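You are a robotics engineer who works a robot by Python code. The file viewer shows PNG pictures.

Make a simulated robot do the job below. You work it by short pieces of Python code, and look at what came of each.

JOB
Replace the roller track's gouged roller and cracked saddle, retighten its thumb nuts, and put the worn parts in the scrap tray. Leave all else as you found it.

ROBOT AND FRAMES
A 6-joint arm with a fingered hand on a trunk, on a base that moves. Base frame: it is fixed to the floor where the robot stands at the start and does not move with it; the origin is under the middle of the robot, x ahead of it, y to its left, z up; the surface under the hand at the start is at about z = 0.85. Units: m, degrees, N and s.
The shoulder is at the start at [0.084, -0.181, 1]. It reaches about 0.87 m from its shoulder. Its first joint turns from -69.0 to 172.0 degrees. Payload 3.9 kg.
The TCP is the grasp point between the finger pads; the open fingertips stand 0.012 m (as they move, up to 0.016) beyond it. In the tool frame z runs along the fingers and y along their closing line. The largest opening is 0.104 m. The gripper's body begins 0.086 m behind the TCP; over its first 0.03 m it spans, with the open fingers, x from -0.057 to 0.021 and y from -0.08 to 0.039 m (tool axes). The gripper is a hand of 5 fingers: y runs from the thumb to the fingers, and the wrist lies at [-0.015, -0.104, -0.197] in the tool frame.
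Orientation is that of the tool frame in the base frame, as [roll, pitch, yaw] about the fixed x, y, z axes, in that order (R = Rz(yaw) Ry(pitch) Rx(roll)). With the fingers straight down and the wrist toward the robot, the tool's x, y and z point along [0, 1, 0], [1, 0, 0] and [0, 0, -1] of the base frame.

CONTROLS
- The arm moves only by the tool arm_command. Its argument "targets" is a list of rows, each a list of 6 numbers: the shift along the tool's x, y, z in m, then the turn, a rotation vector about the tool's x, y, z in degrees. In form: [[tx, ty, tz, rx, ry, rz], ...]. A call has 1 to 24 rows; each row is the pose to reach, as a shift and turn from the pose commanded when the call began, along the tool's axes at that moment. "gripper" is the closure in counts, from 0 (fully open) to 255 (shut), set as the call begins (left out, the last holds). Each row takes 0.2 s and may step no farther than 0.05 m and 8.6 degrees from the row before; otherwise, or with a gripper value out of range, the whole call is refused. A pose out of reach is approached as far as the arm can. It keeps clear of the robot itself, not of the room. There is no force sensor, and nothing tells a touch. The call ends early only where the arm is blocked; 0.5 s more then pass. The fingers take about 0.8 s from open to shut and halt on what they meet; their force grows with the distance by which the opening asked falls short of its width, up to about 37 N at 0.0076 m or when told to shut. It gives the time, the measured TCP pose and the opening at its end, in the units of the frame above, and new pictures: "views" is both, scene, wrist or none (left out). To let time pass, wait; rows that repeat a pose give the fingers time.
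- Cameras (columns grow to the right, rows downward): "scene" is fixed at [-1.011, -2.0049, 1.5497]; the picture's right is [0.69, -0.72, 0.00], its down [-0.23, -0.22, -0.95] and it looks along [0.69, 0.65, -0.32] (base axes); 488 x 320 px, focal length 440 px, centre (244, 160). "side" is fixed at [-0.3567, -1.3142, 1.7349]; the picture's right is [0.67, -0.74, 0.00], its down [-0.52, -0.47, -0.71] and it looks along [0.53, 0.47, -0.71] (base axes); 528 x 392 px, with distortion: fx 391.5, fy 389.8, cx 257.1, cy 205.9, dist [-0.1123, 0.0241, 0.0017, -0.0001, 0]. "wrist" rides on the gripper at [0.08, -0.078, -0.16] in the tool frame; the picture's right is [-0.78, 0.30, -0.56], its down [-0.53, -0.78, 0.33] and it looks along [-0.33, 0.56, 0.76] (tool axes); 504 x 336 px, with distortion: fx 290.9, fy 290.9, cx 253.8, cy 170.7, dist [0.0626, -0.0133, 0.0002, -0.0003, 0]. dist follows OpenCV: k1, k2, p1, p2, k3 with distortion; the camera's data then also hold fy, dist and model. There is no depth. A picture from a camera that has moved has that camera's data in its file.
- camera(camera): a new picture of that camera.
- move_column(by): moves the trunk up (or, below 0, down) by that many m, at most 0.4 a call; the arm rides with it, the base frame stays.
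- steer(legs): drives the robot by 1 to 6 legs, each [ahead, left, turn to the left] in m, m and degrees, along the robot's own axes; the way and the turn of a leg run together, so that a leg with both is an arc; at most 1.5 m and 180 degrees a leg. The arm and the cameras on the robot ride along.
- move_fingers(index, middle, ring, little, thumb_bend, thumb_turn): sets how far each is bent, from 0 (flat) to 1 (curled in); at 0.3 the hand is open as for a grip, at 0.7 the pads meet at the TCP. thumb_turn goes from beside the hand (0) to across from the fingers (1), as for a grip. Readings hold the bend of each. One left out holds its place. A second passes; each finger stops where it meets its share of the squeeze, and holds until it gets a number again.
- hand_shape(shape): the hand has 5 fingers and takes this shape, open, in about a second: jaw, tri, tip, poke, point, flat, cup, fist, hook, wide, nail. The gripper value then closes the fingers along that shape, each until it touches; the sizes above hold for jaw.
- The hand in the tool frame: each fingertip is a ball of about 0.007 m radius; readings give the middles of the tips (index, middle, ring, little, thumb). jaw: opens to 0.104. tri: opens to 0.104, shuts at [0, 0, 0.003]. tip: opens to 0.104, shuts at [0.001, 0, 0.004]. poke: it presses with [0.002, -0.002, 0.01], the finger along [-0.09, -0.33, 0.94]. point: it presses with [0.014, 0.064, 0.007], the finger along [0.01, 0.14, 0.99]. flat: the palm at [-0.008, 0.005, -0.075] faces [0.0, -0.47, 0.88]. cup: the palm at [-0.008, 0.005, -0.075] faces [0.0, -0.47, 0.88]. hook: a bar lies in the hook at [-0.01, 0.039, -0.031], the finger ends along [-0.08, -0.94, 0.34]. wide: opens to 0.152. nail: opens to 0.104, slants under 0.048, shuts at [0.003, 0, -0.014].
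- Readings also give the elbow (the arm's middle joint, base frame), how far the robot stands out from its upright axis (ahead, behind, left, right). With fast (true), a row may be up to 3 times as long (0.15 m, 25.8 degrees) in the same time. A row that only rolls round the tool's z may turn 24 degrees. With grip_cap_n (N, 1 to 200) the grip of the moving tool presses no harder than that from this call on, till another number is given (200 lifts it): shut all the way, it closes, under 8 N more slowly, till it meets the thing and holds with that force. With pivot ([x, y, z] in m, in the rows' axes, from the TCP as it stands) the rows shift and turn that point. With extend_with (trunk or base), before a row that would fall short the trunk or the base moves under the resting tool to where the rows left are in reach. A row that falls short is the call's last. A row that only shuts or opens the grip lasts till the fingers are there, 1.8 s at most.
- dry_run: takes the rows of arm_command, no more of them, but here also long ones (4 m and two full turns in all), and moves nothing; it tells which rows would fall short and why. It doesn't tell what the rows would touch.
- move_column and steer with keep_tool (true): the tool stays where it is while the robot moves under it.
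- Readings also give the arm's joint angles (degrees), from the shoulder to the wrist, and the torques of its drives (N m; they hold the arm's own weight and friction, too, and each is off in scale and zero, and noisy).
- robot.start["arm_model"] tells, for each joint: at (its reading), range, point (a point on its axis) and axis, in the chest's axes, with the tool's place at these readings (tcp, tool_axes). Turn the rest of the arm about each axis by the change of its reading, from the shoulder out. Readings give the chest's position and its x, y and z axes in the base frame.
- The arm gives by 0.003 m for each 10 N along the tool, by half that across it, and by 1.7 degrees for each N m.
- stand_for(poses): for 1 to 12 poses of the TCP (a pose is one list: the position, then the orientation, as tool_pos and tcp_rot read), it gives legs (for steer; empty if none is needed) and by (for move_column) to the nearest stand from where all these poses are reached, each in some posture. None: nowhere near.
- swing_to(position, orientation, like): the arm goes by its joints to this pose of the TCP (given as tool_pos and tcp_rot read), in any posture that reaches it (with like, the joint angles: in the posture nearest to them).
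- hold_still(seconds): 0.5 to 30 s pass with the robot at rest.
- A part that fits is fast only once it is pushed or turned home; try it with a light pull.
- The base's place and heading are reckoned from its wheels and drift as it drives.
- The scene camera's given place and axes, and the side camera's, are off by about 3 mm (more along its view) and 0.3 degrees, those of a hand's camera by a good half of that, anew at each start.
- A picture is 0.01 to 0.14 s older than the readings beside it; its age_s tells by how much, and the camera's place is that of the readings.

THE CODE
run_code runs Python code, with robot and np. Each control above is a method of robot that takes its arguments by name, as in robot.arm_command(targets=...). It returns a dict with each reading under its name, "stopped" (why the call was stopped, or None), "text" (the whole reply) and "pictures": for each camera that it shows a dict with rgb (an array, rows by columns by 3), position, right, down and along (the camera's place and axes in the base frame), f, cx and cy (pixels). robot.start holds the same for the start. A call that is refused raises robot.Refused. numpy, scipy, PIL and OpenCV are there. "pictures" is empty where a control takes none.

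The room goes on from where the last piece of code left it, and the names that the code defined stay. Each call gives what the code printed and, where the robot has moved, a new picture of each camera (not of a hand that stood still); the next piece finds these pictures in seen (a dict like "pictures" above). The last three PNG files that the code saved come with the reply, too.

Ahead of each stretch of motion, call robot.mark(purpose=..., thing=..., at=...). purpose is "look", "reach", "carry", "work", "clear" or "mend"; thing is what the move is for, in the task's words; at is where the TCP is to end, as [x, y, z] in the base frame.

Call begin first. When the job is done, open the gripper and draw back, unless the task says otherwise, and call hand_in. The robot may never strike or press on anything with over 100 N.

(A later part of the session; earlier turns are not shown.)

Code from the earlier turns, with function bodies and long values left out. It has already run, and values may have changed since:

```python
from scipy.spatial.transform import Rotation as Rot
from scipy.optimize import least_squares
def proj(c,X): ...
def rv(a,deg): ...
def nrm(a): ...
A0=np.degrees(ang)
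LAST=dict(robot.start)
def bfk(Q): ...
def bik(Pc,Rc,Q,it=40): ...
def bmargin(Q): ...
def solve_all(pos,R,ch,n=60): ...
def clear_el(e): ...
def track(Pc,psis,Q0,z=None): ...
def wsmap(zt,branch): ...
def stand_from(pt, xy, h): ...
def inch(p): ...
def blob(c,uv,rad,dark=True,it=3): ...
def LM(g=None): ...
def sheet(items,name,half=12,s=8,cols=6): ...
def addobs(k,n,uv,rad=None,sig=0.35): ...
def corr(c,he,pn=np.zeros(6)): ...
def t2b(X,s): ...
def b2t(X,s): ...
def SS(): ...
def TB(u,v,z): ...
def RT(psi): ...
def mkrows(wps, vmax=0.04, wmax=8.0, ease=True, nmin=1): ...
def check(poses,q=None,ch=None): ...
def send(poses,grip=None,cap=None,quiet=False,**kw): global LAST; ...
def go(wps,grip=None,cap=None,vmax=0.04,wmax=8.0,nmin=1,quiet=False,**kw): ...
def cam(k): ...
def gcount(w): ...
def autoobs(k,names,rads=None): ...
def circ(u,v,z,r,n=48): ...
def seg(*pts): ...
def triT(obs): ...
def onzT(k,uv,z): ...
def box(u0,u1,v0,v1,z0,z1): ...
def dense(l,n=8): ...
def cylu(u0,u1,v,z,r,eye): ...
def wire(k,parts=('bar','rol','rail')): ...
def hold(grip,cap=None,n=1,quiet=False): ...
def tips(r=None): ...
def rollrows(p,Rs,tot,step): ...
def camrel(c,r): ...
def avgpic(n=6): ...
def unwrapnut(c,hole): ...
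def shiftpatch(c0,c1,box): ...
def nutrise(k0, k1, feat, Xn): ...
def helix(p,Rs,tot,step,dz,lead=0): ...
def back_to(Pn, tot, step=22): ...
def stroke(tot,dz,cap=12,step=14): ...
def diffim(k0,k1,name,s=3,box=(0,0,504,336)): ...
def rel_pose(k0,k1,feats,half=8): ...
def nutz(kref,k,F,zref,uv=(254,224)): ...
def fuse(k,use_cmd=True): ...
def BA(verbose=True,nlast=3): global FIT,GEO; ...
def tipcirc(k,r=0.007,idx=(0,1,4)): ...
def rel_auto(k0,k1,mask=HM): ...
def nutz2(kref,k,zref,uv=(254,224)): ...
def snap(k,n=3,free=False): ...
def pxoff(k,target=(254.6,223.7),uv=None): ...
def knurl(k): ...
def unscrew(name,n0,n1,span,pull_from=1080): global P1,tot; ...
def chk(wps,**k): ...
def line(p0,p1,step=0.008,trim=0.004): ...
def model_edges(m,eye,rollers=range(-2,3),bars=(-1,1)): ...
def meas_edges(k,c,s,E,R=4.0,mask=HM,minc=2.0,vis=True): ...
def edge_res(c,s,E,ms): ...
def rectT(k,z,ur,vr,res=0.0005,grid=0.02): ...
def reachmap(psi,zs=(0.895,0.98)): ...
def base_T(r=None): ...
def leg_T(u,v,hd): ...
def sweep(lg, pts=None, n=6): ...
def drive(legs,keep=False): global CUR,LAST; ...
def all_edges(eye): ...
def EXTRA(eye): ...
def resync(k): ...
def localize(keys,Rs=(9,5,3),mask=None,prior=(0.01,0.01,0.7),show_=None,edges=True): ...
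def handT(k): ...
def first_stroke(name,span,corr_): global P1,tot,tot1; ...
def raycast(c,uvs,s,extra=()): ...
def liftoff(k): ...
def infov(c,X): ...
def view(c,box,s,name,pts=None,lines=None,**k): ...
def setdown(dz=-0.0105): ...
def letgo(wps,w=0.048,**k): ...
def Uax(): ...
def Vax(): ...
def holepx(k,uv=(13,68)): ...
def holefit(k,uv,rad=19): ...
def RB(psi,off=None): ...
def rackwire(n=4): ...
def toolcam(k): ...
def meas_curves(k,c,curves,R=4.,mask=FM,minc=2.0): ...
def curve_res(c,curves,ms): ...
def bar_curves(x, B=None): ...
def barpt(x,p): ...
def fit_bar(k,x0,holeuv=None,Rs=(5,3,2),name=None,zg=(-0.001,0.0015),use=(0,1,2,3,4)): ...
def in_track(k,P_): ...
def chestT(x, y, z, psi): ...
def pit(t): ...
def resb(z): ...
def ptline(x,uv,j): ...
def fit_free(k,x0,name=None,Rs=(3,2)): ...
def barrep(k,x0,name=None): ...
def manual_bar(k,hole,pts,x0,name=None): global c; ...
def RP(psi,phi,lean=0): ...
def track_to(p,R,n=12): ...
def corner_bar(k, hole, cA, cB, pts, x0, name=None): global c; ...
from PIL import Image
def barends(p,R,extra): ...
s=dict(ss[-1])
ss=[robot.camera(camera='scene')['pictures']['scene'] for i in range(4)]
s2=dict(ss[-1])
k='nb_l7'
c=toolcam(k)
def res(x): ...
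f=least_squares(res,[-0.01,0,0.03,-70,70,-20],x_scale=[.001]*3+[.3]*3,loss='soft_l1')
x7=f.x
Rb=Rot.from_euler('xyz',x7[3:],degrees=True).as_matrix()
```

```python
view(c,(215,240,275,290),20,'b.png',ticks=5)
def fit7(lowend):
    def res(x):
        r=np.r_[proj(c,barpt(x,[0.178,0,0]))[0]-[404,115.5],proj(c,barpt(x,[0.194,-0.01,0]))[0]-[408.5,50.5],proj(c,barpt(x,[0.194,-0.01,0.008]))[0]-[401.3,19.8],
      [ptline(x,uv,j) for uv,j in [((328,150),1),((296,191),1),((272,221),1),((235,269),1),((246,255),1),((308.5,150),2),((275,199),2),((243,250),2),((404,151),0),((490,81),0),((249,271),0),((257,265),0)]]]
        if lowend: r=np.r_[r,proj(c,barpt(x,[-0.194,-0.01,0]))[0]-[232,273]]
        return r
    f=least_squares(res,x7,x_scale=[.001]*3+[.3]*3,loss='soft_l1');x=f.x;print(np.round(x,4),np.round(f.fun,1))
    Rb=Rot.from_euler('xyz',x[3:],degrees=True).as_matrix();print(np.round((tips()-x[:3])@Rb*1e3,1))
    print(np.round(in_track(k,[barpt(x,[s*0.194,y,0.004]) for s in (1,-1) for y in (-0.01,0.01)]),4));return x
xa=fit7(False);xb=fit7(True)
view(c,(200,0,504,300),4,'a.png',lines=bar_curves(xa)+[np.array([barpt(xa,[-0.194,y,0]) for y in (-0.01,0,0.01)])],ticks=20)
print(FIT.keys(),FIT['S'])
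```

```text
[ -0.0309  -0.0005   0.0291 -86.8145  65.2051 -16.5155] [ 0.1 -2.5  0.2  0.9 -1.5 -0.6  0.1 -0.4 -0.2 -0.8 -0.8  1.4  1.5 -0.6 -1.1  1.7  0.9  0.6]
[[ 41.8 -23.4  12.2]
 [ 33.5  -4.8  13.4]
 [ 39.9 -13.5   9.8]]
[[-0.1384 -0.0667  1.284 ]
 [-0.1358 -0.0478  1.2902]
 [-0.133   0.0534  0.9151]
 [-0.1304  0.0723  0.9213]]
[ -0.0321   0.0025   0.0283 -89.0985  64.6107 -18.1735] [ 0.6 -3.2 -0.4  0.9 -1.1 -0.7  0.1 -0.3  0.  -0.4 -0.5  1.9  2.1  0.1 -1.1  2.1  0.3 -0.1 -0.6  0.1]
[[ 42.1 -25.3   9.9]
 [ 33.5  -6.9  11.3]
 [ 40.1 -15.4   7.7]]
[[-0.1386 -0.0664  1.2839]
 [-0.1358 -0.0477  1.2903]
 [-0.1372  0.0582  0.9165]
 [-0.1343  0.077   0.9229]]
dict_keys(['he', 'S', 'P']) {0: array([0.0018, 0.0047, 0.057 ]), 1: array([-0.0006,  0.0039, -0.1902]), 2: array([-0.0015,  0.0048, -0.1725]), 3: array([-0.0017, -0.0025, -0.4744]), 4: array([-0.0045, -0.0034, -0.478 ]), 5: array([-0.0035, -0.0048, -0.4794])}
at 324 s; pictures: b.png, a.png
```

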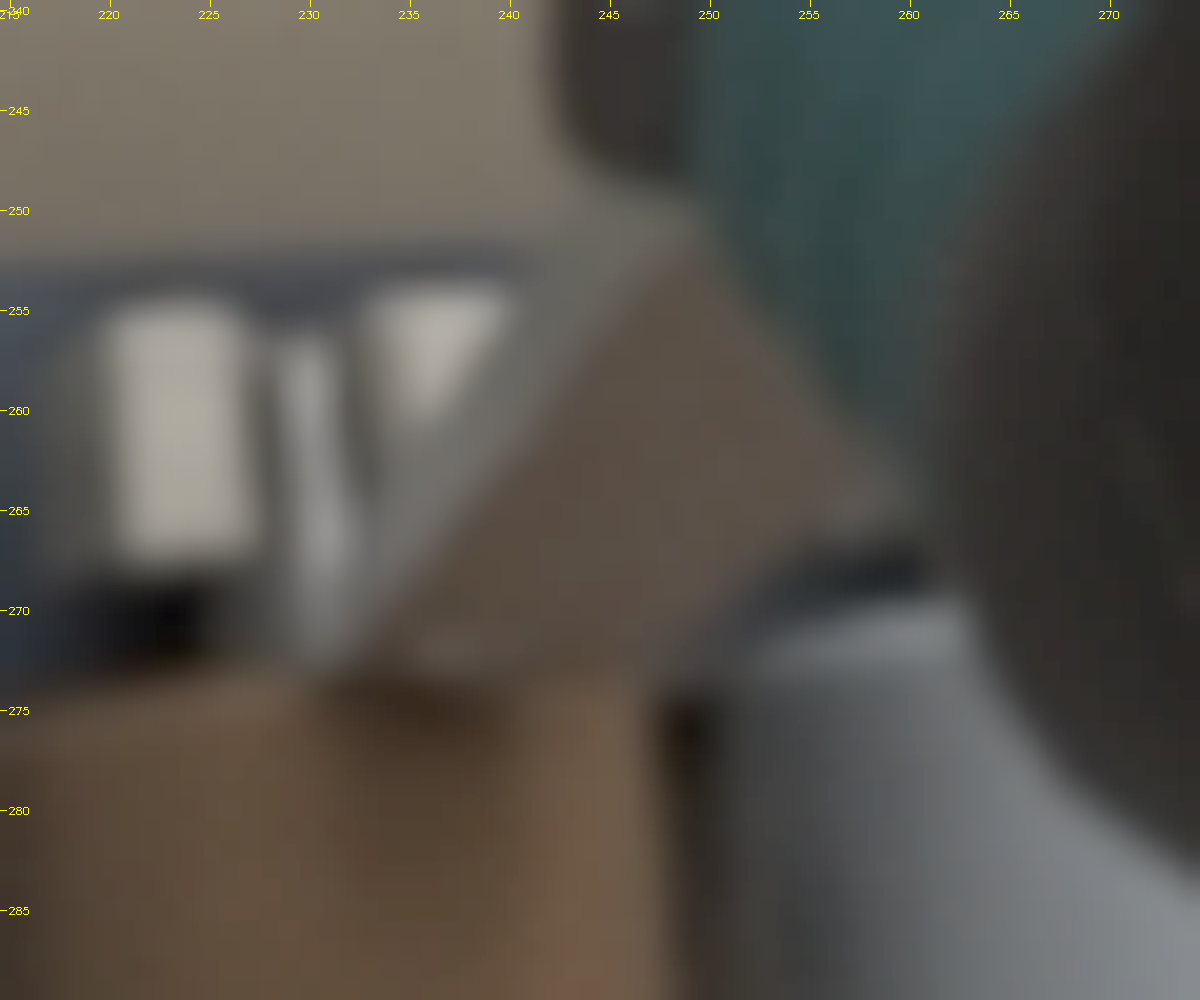

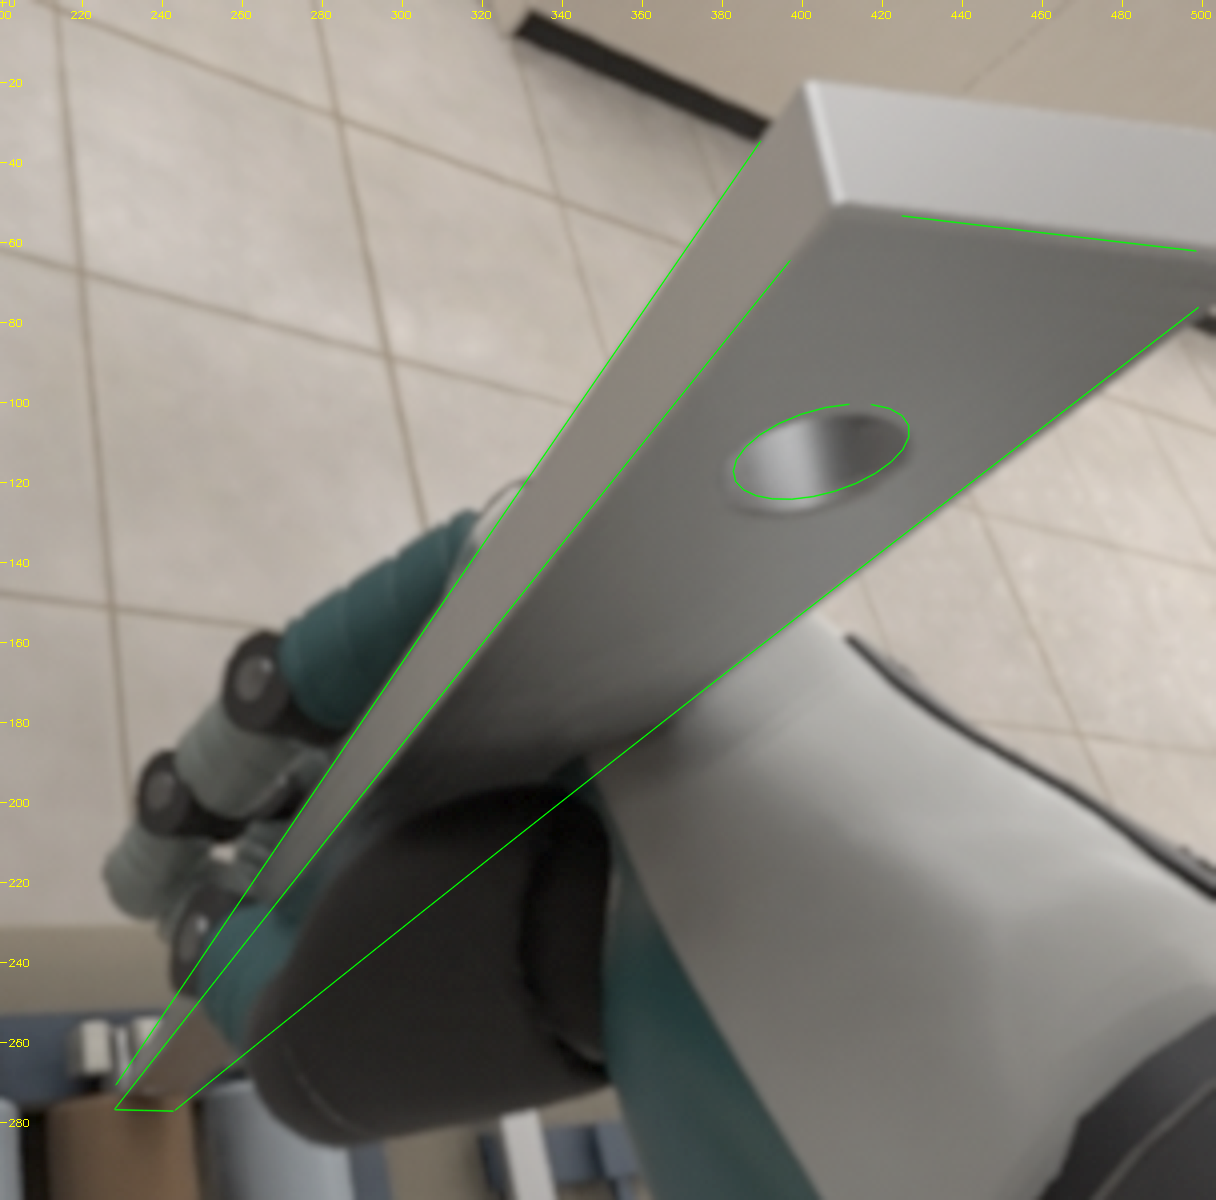

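```python
x7=xb
robot.mark(purpose='mend',thing='near keeper bar',at=TB(-0.143,-0.02,1.153).tolist())
go([(TB(-0.144,-0.02,1.153),RP(153,7))],vmax=0.005,wmax=3)
snap('nb_l8');print(LAST['bend'],tips())
c=toolcam('nb_l8');view(c,(200,0,504,300),4,'a.png',lines=bar_curves(xb)+[np.array([barpt(xb,[-0.194,y,0]) for y in (-0.01,0,0.01)])],ticks=20)
```

```text
t 325.8 stop None dp mm [-1.1 -0.1 -0.2] dr [-0.   0.1 -0. ] w 0.0 at [-0.145  -0.0204  1.1528]
[0.72, 0.72, 1.0, 1.0, 0.72, 1.0] [[ 0.0089 -0.0024  0.0021]
 [-0.01    0.0017  0.0012]
 [-0.0004  0.0034 -0.0017]]
at 326 s; pictures: scene, wrist, side, a.png
```

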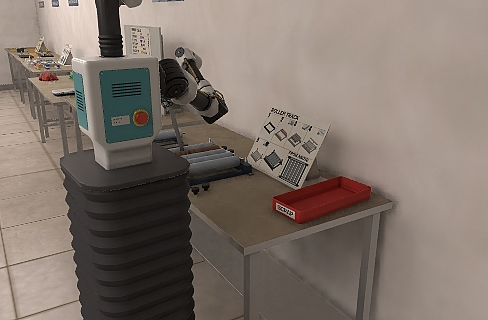

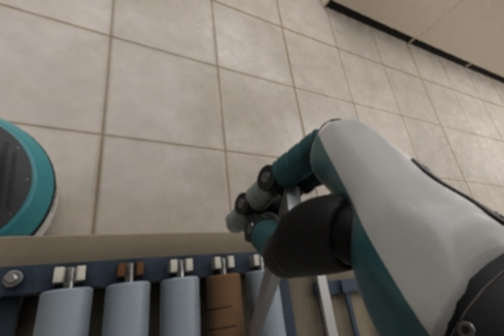

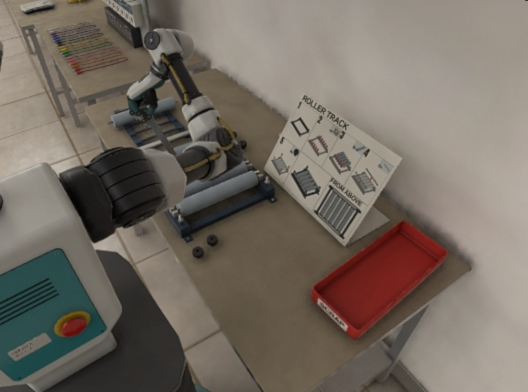

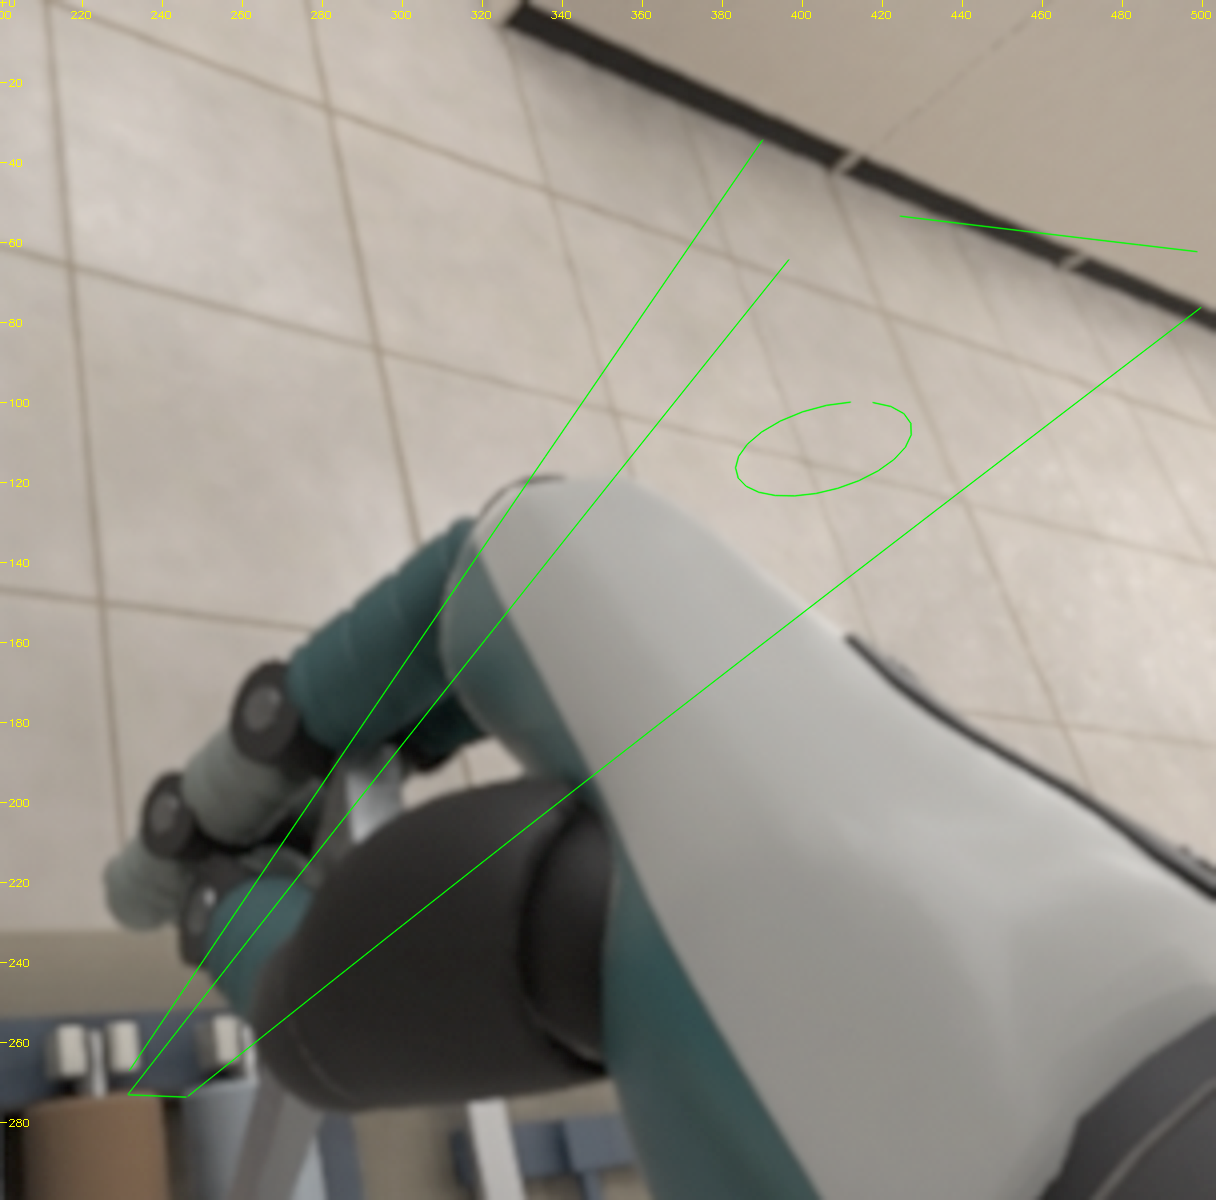

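```python
def fixpic(name,n=4):
    ss=[robot.camera(camera=name)['pictures'][name] for i in range(n)];s=dict(ss[-1]);s['rgb']=np.mean([q['rgb'] for q in ss],0).round().astype(np.uint8);return s
SD=fixpic('side');SC=fixpic('scene')
view(SD,(100,60,240,200),9,'side.png',ticks=10)
view(SC,(150,90,240,180),12,'scene.png',ticks=10)
snap('nb_l8',5);view(cam('nb_l8'),(200,150,350,336),7,'a.png',ticks=10)
```

```text
at 326 s; pictures: side.png, scene.png, a.png
```

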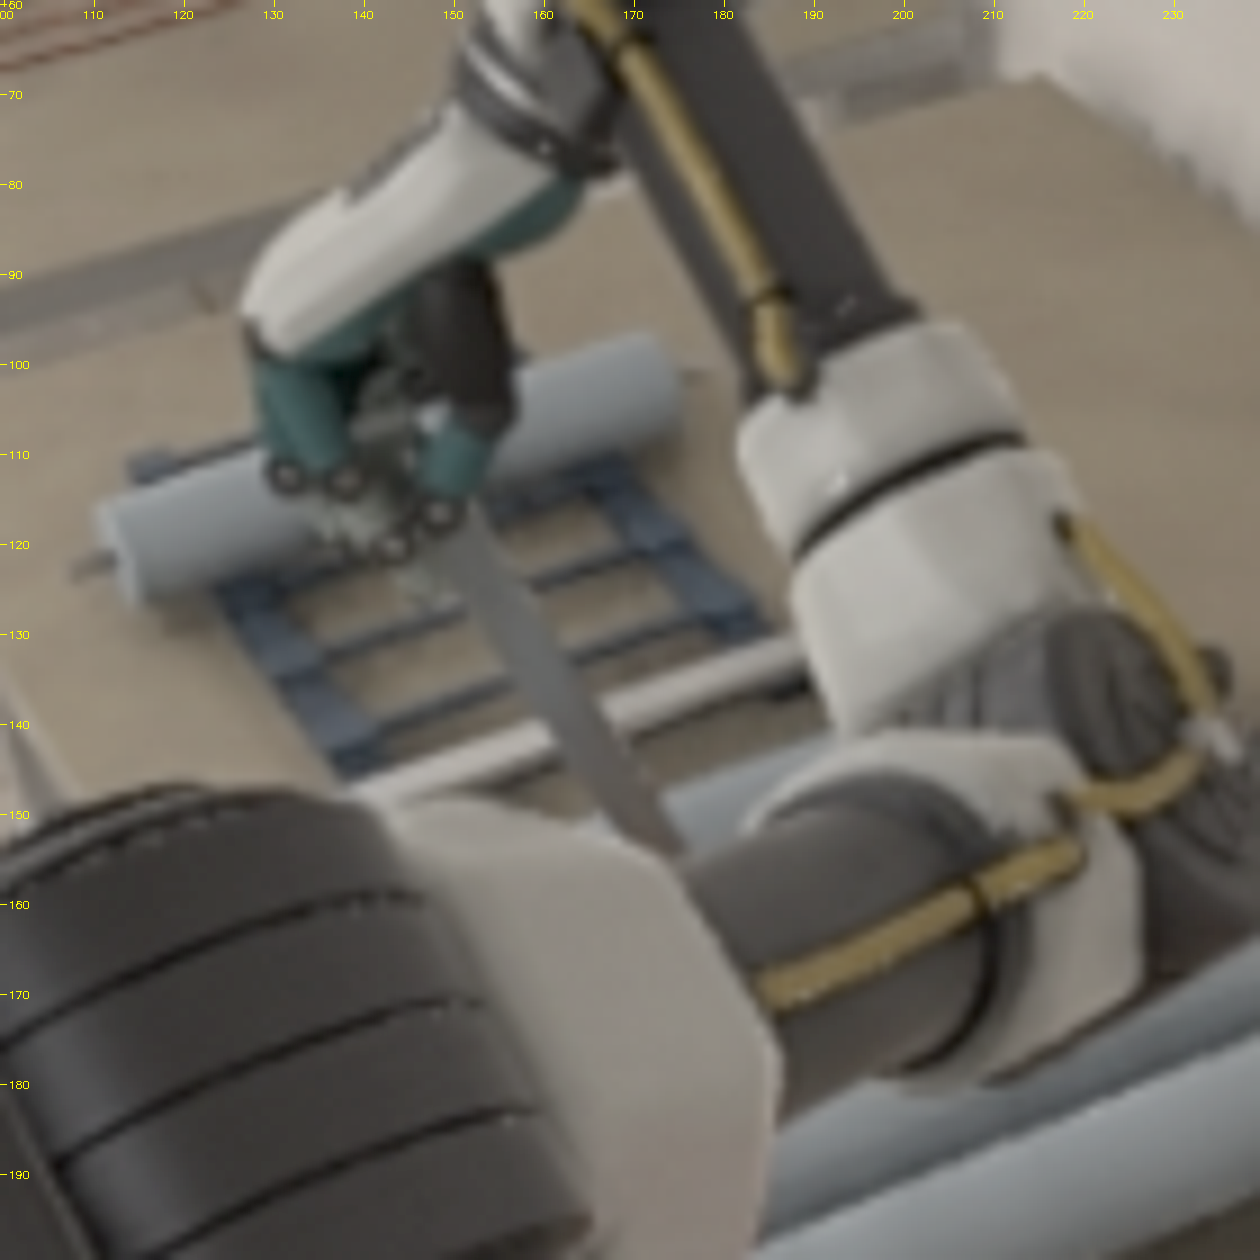

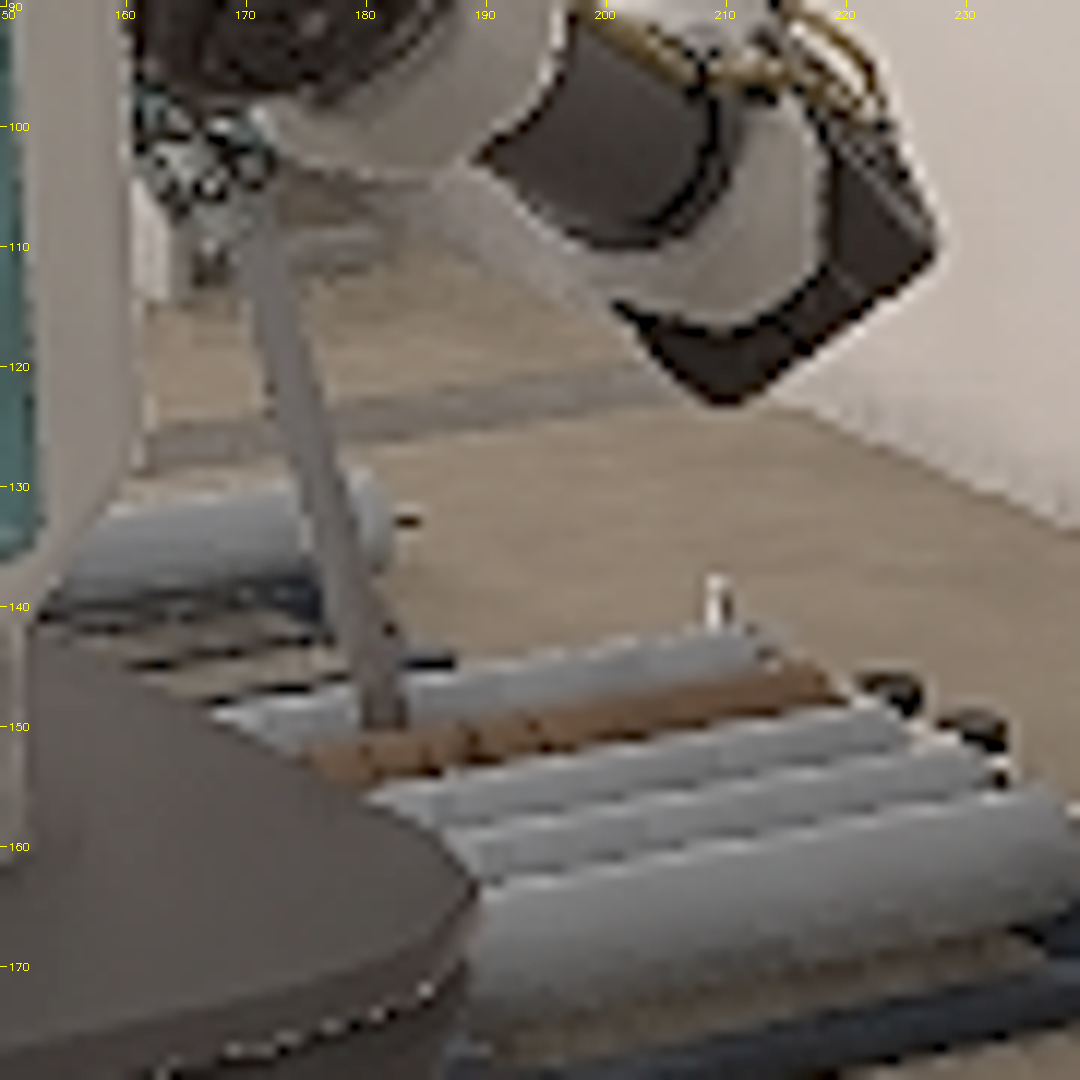

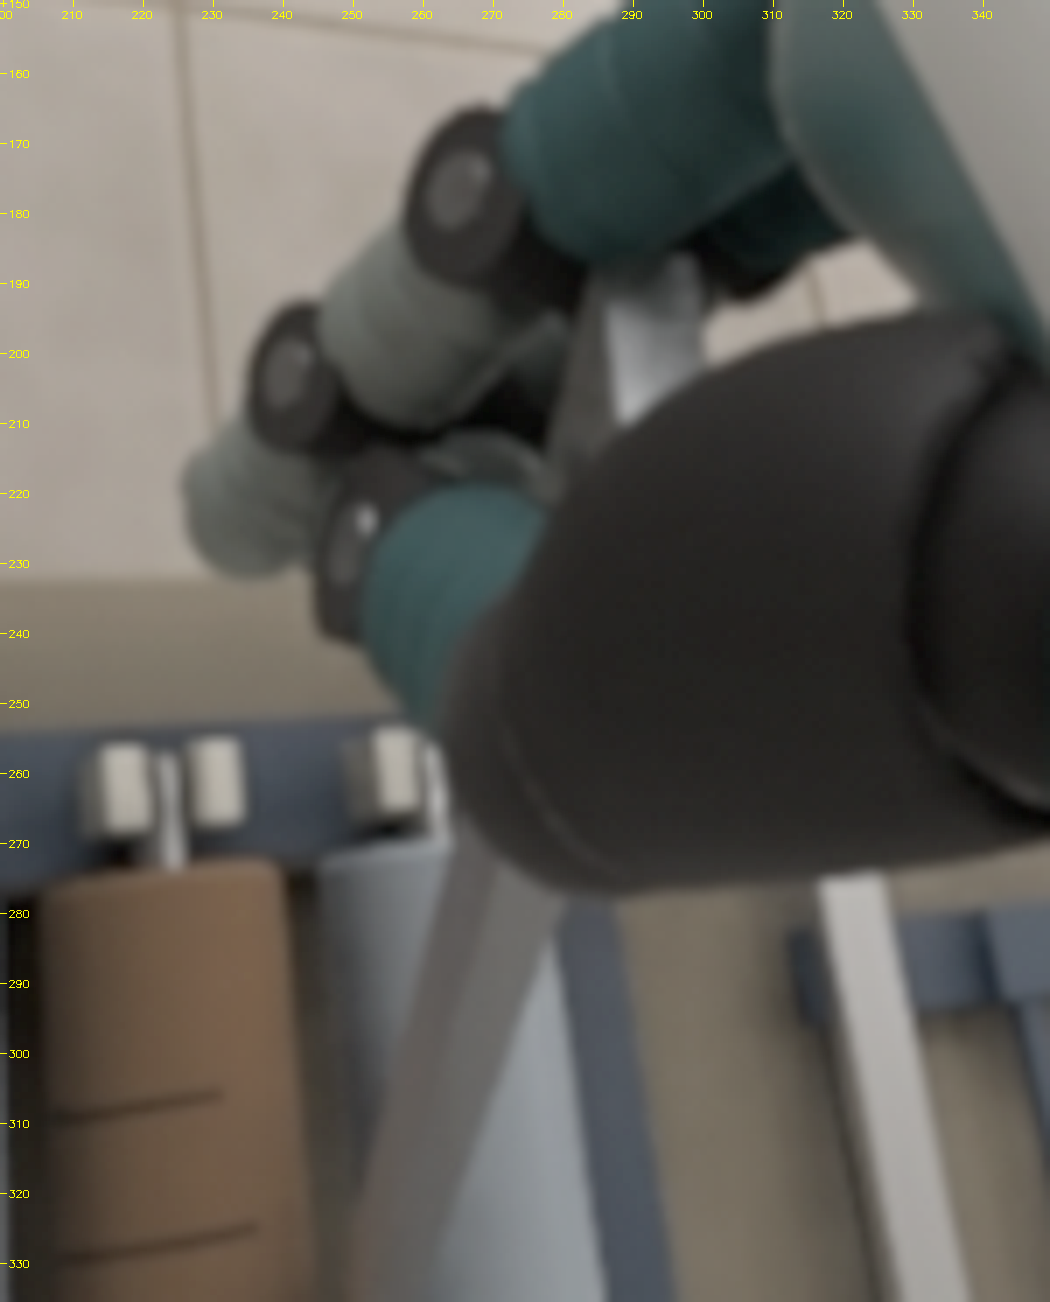

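```python
k='nb_l8'
def enh(c,box,s,name,lo=None,hi=None,**kw):
    d=dict(c);a=c['rgb'].astype(float);sub=a[box[1]:box[3],box[0]:box[2]];lo=np.percentile(sub,1) if lo is None else lo;hi=np.percentile(sub,99) if hi is None else hi
    d['rgb']=np.clip((a-lo)/(hi-lo)*255,0,255).astype(np.uint8);view(d,box,s,name,**kw)
enh(cam(k),(235,255,300,336),14,'a.png',lo=50,hi=160,ticks=5)
enh(cam(k),(265,175,315,230),20,'b.png',lo=10,hi=180,ticks=5)
```

```text
at 326 s; pictures: a.png, b.png
```

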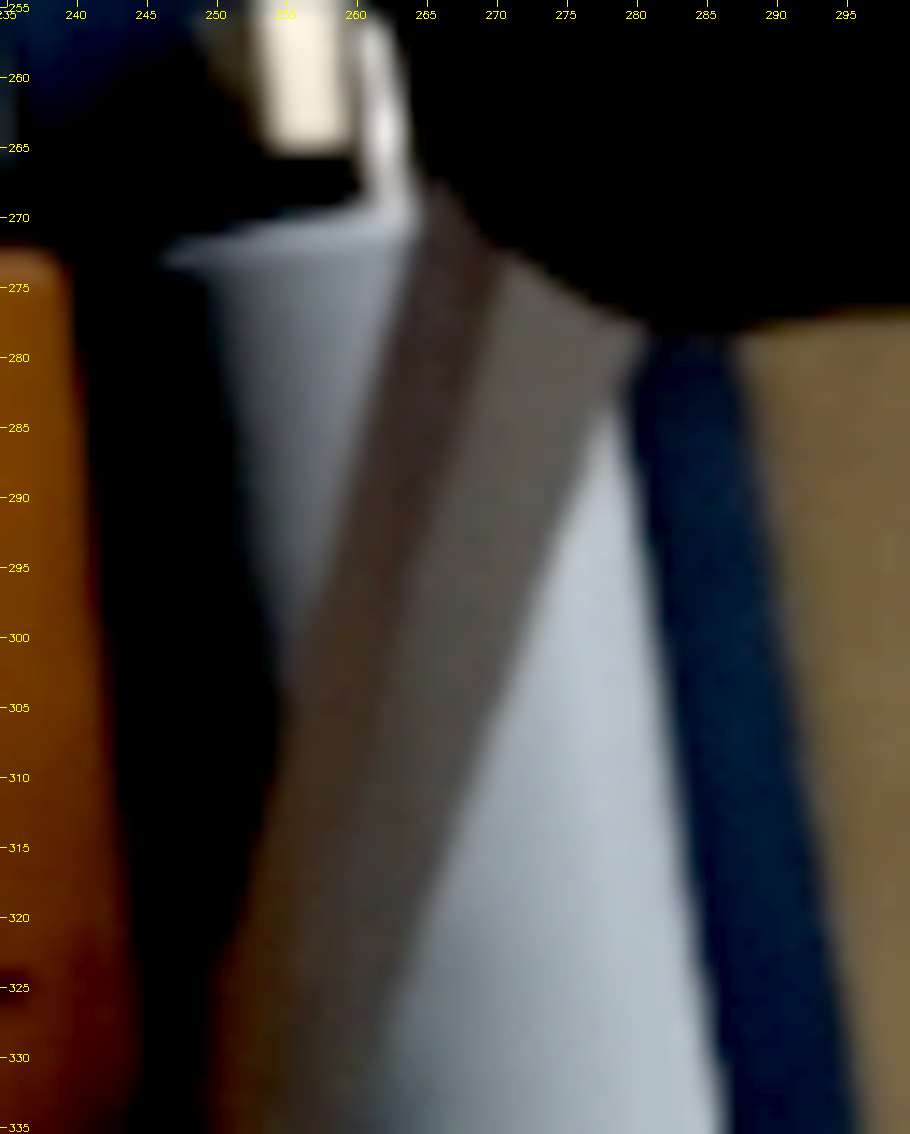

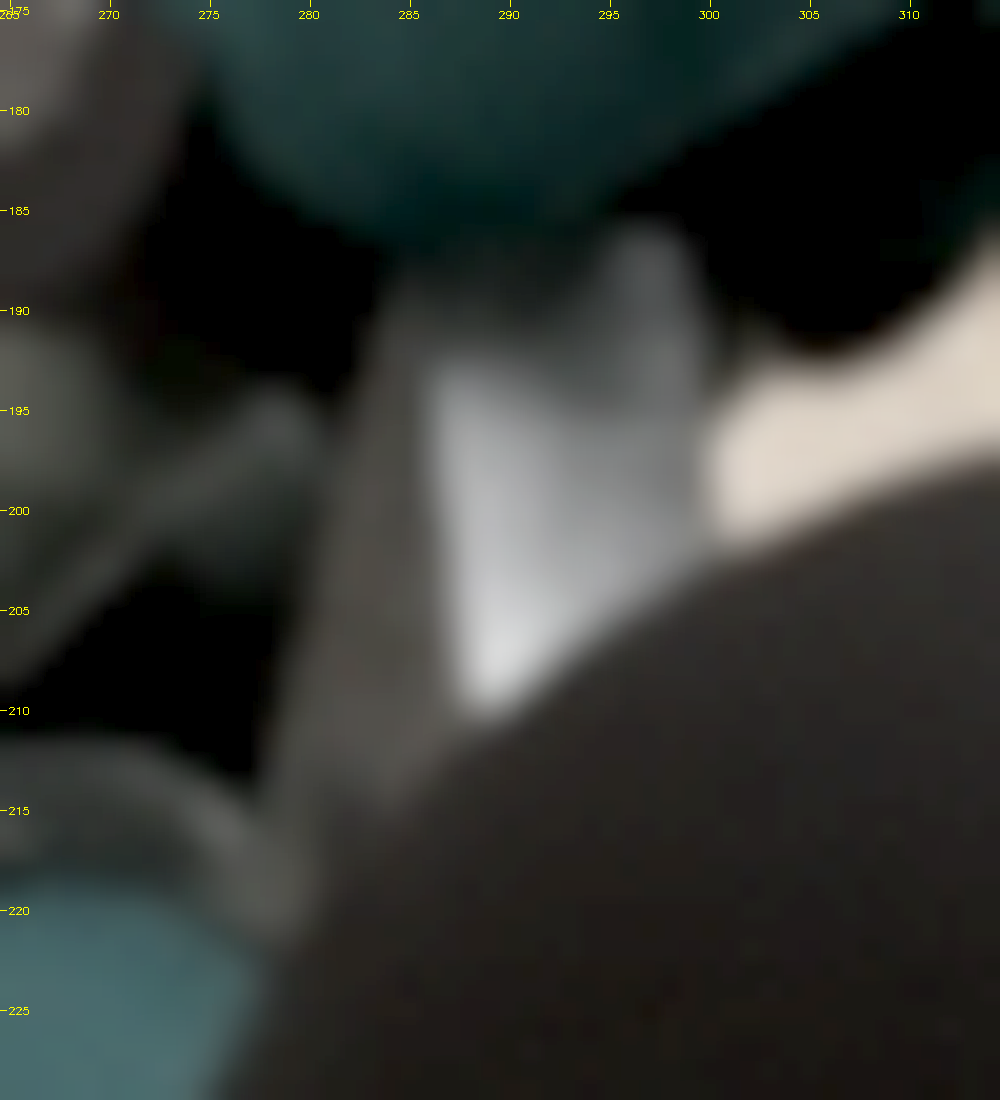

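```python
def tcam(c,s):
    # a camera expressed in the track frame
    d=dict(c);Rz=rv([0,0,1],-(A0+s[2]));d['position']=b2t(c['position'],s)
    for n in ('right','down','along'): d[n]=Rz@np.array(c[n])
    return d
cw=tcam(cam(k),SS());cS=tcam(SD,FIT['S'][0]);cC=tcam(SC,FIT['S'][0])
def bp(x,p): return Rot.from_rotvec(x[3:]).as_matrix()@np.array(p,float)+x[:3]
def dline(c,A,B,uv):
    L=np.linspace(0,1,200)[:,None]*(B-A)+A;p=proj(c,L);d=np.linalg.norm(p-uv,axis=1);i=min(d.argmin(),len(p)-2);t=nrm(p[i+1]-p[i]);return (uv[0]-p[i,0])*t[1]-(uv[1]-p[i,1])*t[0]
# bar frame here: z along the bar (up), x across its width (+u), y across its thickness (+v)
def res(x):
    E=lambda a,b:(bp(x,[a,b,0.194]),bp(x,[a,b,-0.194]))
    r=[dline(cw,*E(-.01,-.004),np.array(p)) for p in [(284.5,188),(280.5,200),(277.5,213),(264.2,271),(259.5,287),(255.2,303)]]
    r+=[dline(cw,*E(.01,-.004),np.array(p)) for p in [(270.3,273),(266,289),(261.5,305),(257,320)]]
    r+=[dline(cw,*E(.01,.004),np.array(p)) for p in [(280.3,279),(275.7,290),(270.8,303),(265,318)]]
    r+=[dline(cw,bp(x,[-.01,-.004,.194]),bp(x,[.01,-.004,.194]),np.array(p)) for p in [(285.6,193),(287.3,209)]]
    r+=[dline(cw,bp(x,[-.01,.004,.194]),bp(x,[.01,.004,.194]),np.array(p)) for p in [(298.6,187),(300.3,200)]]
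    r+=list(proj(cw,bp(x,[-.01,.004,.194]))[0]-[298.4,185.5])
    r+=[dline(cC,*E(0,0),np.array(p))/2 for p in [(172.3,113),(175.3,126),(181.3,147)]]
    r+=[dline(cS,*E(0,0),np.array(p))/2 for p in [(154.5,124),(164,140),(171,151)]]
    r+=[(min(bp(x,[a,b,-.194])[2] for a in (-.01,.01) for b in (-.004,.004))-0.8475)/0.001]
    return np.array(r)
f=least_squares(res,[-0.09,0.06,1.02,0.27,-0.35,0],x_scale=[.001]*3+[.005]*3,loss='soft_l1');xs=f.x;print(xs.round(4),f.fun.round(1))
Rb=Rot.from_rotvec(xs[3:]).as_matrix();print(Rb.round(3));top=bp(xs,[0,0,.194]);foot=bp(xs,[0,0,-.194]);print('top',top.round(4),'foot',foot.round(4))
for z in (0.885,0.8945,0.905): print(z,(foot+(top-foot)*(z-foot[2])/(top-foot)[2]).round(4))
ph,Rh=handT(k);print('hand',ph,Rh.round(3));print('top in tool',((top-ph)@Rh).round(4),'axes in tool',(Rh.T@Rb).round(3))
print('tips in bar',np.round((in_track(k,LAST['fingertips'])-top)@Rb*1e3,1))
ed=[np.array([bp(xs,[a,b,z]) for z in np.linspace(-.194,.194,30)]) for a in (-.01,.01) for b in (-.004,.004)]+[np.array([bp(xs,[a,b,.194]) for a,b in [(-.01,-.004),(.01,-.004),(.01,.004),(-.01,.004),(-.01,-.004)]])]
view(cw,(200,150,350,336),7,'a.png',lines=ed,pts=in_track(k,LAST['fingertips']));view(cS,(100,60,240,200),9,'side.png',lines=ed,pts=in_track(k,LAST['fingertips']));view(cC,(150,90,240,180),12,'scene.png',lines=ed,pts=in_track(k,LAST['fingertips']))
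```

```text
[-0.0824  0.0457  1.0237  0.3657 -0.3159 -0.2085] [ 0.4 -0.5 -0.3  0.9  0.1 -0.2 -0.1  0.2  0.3  0.1  0.7 -0.  -0.4 -0.9 -0.1 -0.1  0.1 -0.2 -0.1  0.2  0.9  0.4  0.1  0.9  0.2 -0.2  0.2]
[[ 0.93   0.143 -0.339]
 [-0.255  0.913 -0.317]
 [ 0.264  0.381  0.886]]
top [-0.1481 -0.0158  1.1956] foot [-0.0166  0.1072  0.8519]
0.885 [-0.0293  0.0953  0.885 ]
0.8945 [-0.0329  0.0919  0.8945]
0.905 [-0.037   0.0882  0.905 ]
hand [-0.1444 -0.0212  1.1528] [[-0.451 -0.891 -0.058]
 [-0.884  0.455 -0.108]
 [ 0.122  0.002 -0.993]]
top in tool [ 0.0021  0.0059 -0.0428] axes in tool [[-0.162 -0.825  0.541]
 [-0.944  0.29   0.16 ]
 [-0.288 -0.485 -0.826]]
tips in bar [[ -6.3 -29.8 -34.7]
 [ -6.8 -12.6 -43.6]
 [ 20.2  30.3   1.9]
 [ 24.5  43.1   0.2]
 [ -9.1 -18.6 -35.7]]
at 326 s; pictures: a.png, side.png, scene.png
```

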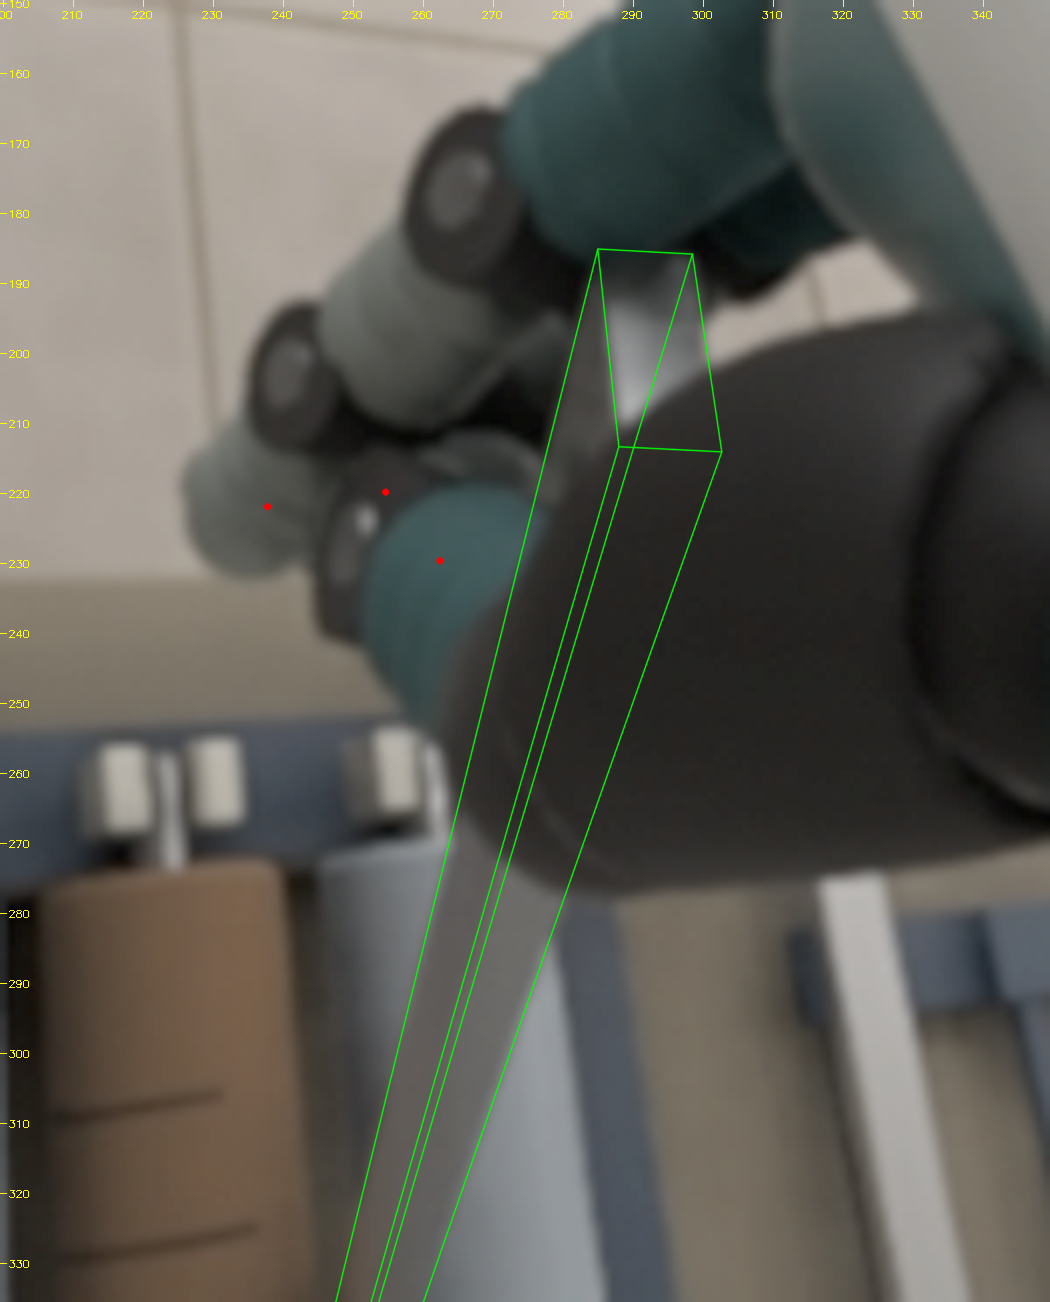

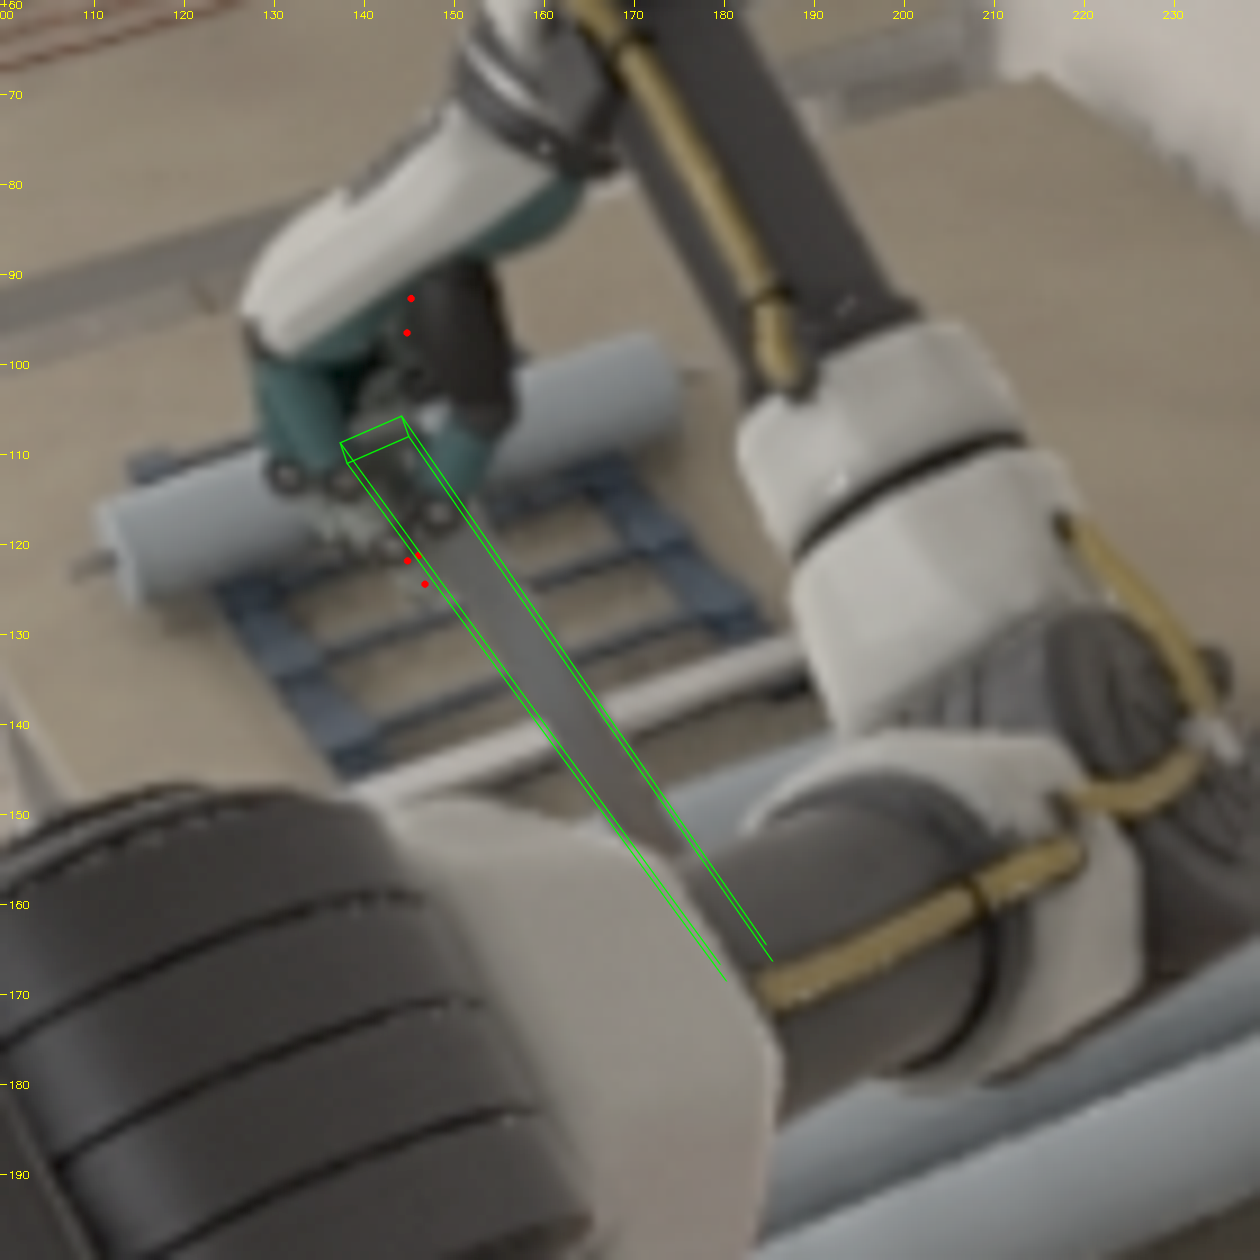

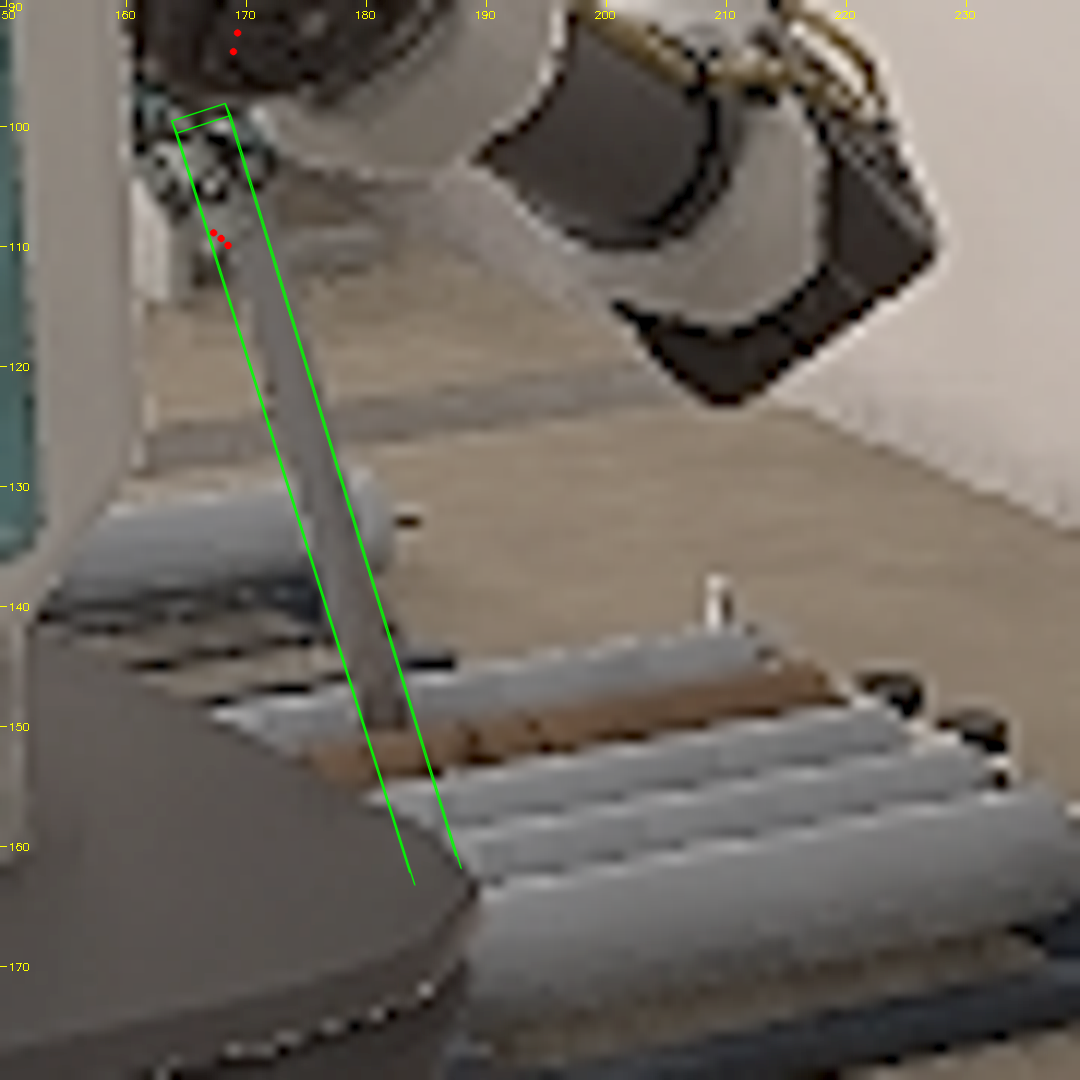

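```python
for p,R in [((-0.024,-0.045,1.16),RP(153,7)),((-0.024,-0.035,1.175),RP(90,0,-22)),((-0.024,-0.06,1.23),RP(120,0,-10)),((-0.024,0.0,1.30),RP(90,0,0)),((-0.024,0.05,1.30),RP(90,0,0)),((-0.024,0.08,1.30),RP(90,0,-10))]:
    print(p,track_to(TB(*p),R))
robot.mark(purpose='mend',thing='near keeper bar',at=TB(-0.028,-0.043,1.16).tolist())
go([(TB(-0.085,-0.025,1.161),RP(153,7)),(TB(-0.028,-0.043,1.16),RP(153,7))],vmax=0.008,wmax=3)
k='nb_l9';snap(k,5);print(LAST['bend'],tips())
SD=fixpic('side');SC=fixpic('scene')
view(SD,(130,50,270,190),9,'side.png',ticks=10)
view(SC,(160,85,250,175),12,'scene.png',ticks=10)
view(cam(k),(200,150,350,336),7,'a.png',ticks=10)
```

```text
(-0.024, -0.045, 1.16) {'margin': 0.6, 'elbow': -0.306, 'err': 0.0, 'q': [46.0, 57.0, 69.0, 86.0, -114.0, -57.0]}
(-0.024, -0.035, 1.175) {'margin': 8.7, 'elbow': -0.307, 'err': 0.2247, 'q': [-3.0, 87.0, 123.0, 73.0, -37.0, 22.0]}
(-0.024, -0.06, 1.23) {'margin': 8.5, 'elbow': -0.309, 'err': 0.068, 'q': [1.0, 105.0, 98.0, 117.0, -43.0, -21.0]}
(-0.024, 0.0, 1.3) {'margin': 7.1, 'elbow': -0.306, 'err': 0.0, 'q': [51.0, 56.0, 94.0, 54.0, -107.0, 6.0]}
(-0.024, 0.05, 1.3) {'margin': 6.8, 'elbow': -0.305, 'err': 0.0, 'q': [63.0, 43.0, 79.0, 38.0, -108.0, -5.0]}
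(-0.024, 0.08, 1.3) {'margin': 7.0, 'elbow': -0.305, 'err': 0.0, 'q': [58.0, 45.0, 82.0, 42.0, -95.0, -3.0]}
Traceback (most recent call last):
  File "code109", line 5, in <module>
    go([(TB(-0.085,-0.025,1.161),RP(153,7)),(TB(-0.028,-0.043,1.16),RP(153,7))],vmax=0.008,wmax=3)
    ~~^^^^^^^^^^^^^^^^^^^^^^^^^^^^^^^^^^^^^^^^^^^^^^^^^^^^^^^^^^^^^^^^^^^^^^^^^^^^^^^^^^^^^^^^^^^^
  File "code28", line 44, in go
    if c['margin']<1 or c['err']>0.002 or c['elbow']>0.012: raise RuntimeError('plan '+str(c))
                                                            ^^^^^^^^^^^^^^^^^^^^^^^^^^^^^^^^^^
RuntimeError: plan {'margin': 0.7, 'elbow': -0.304, 'err': 0.0, 'q': [46.0, 57.0, 70.0, 86.0, -114.0, -56.0]}
at 326 s; pictures: none, as the robot has not moved
```

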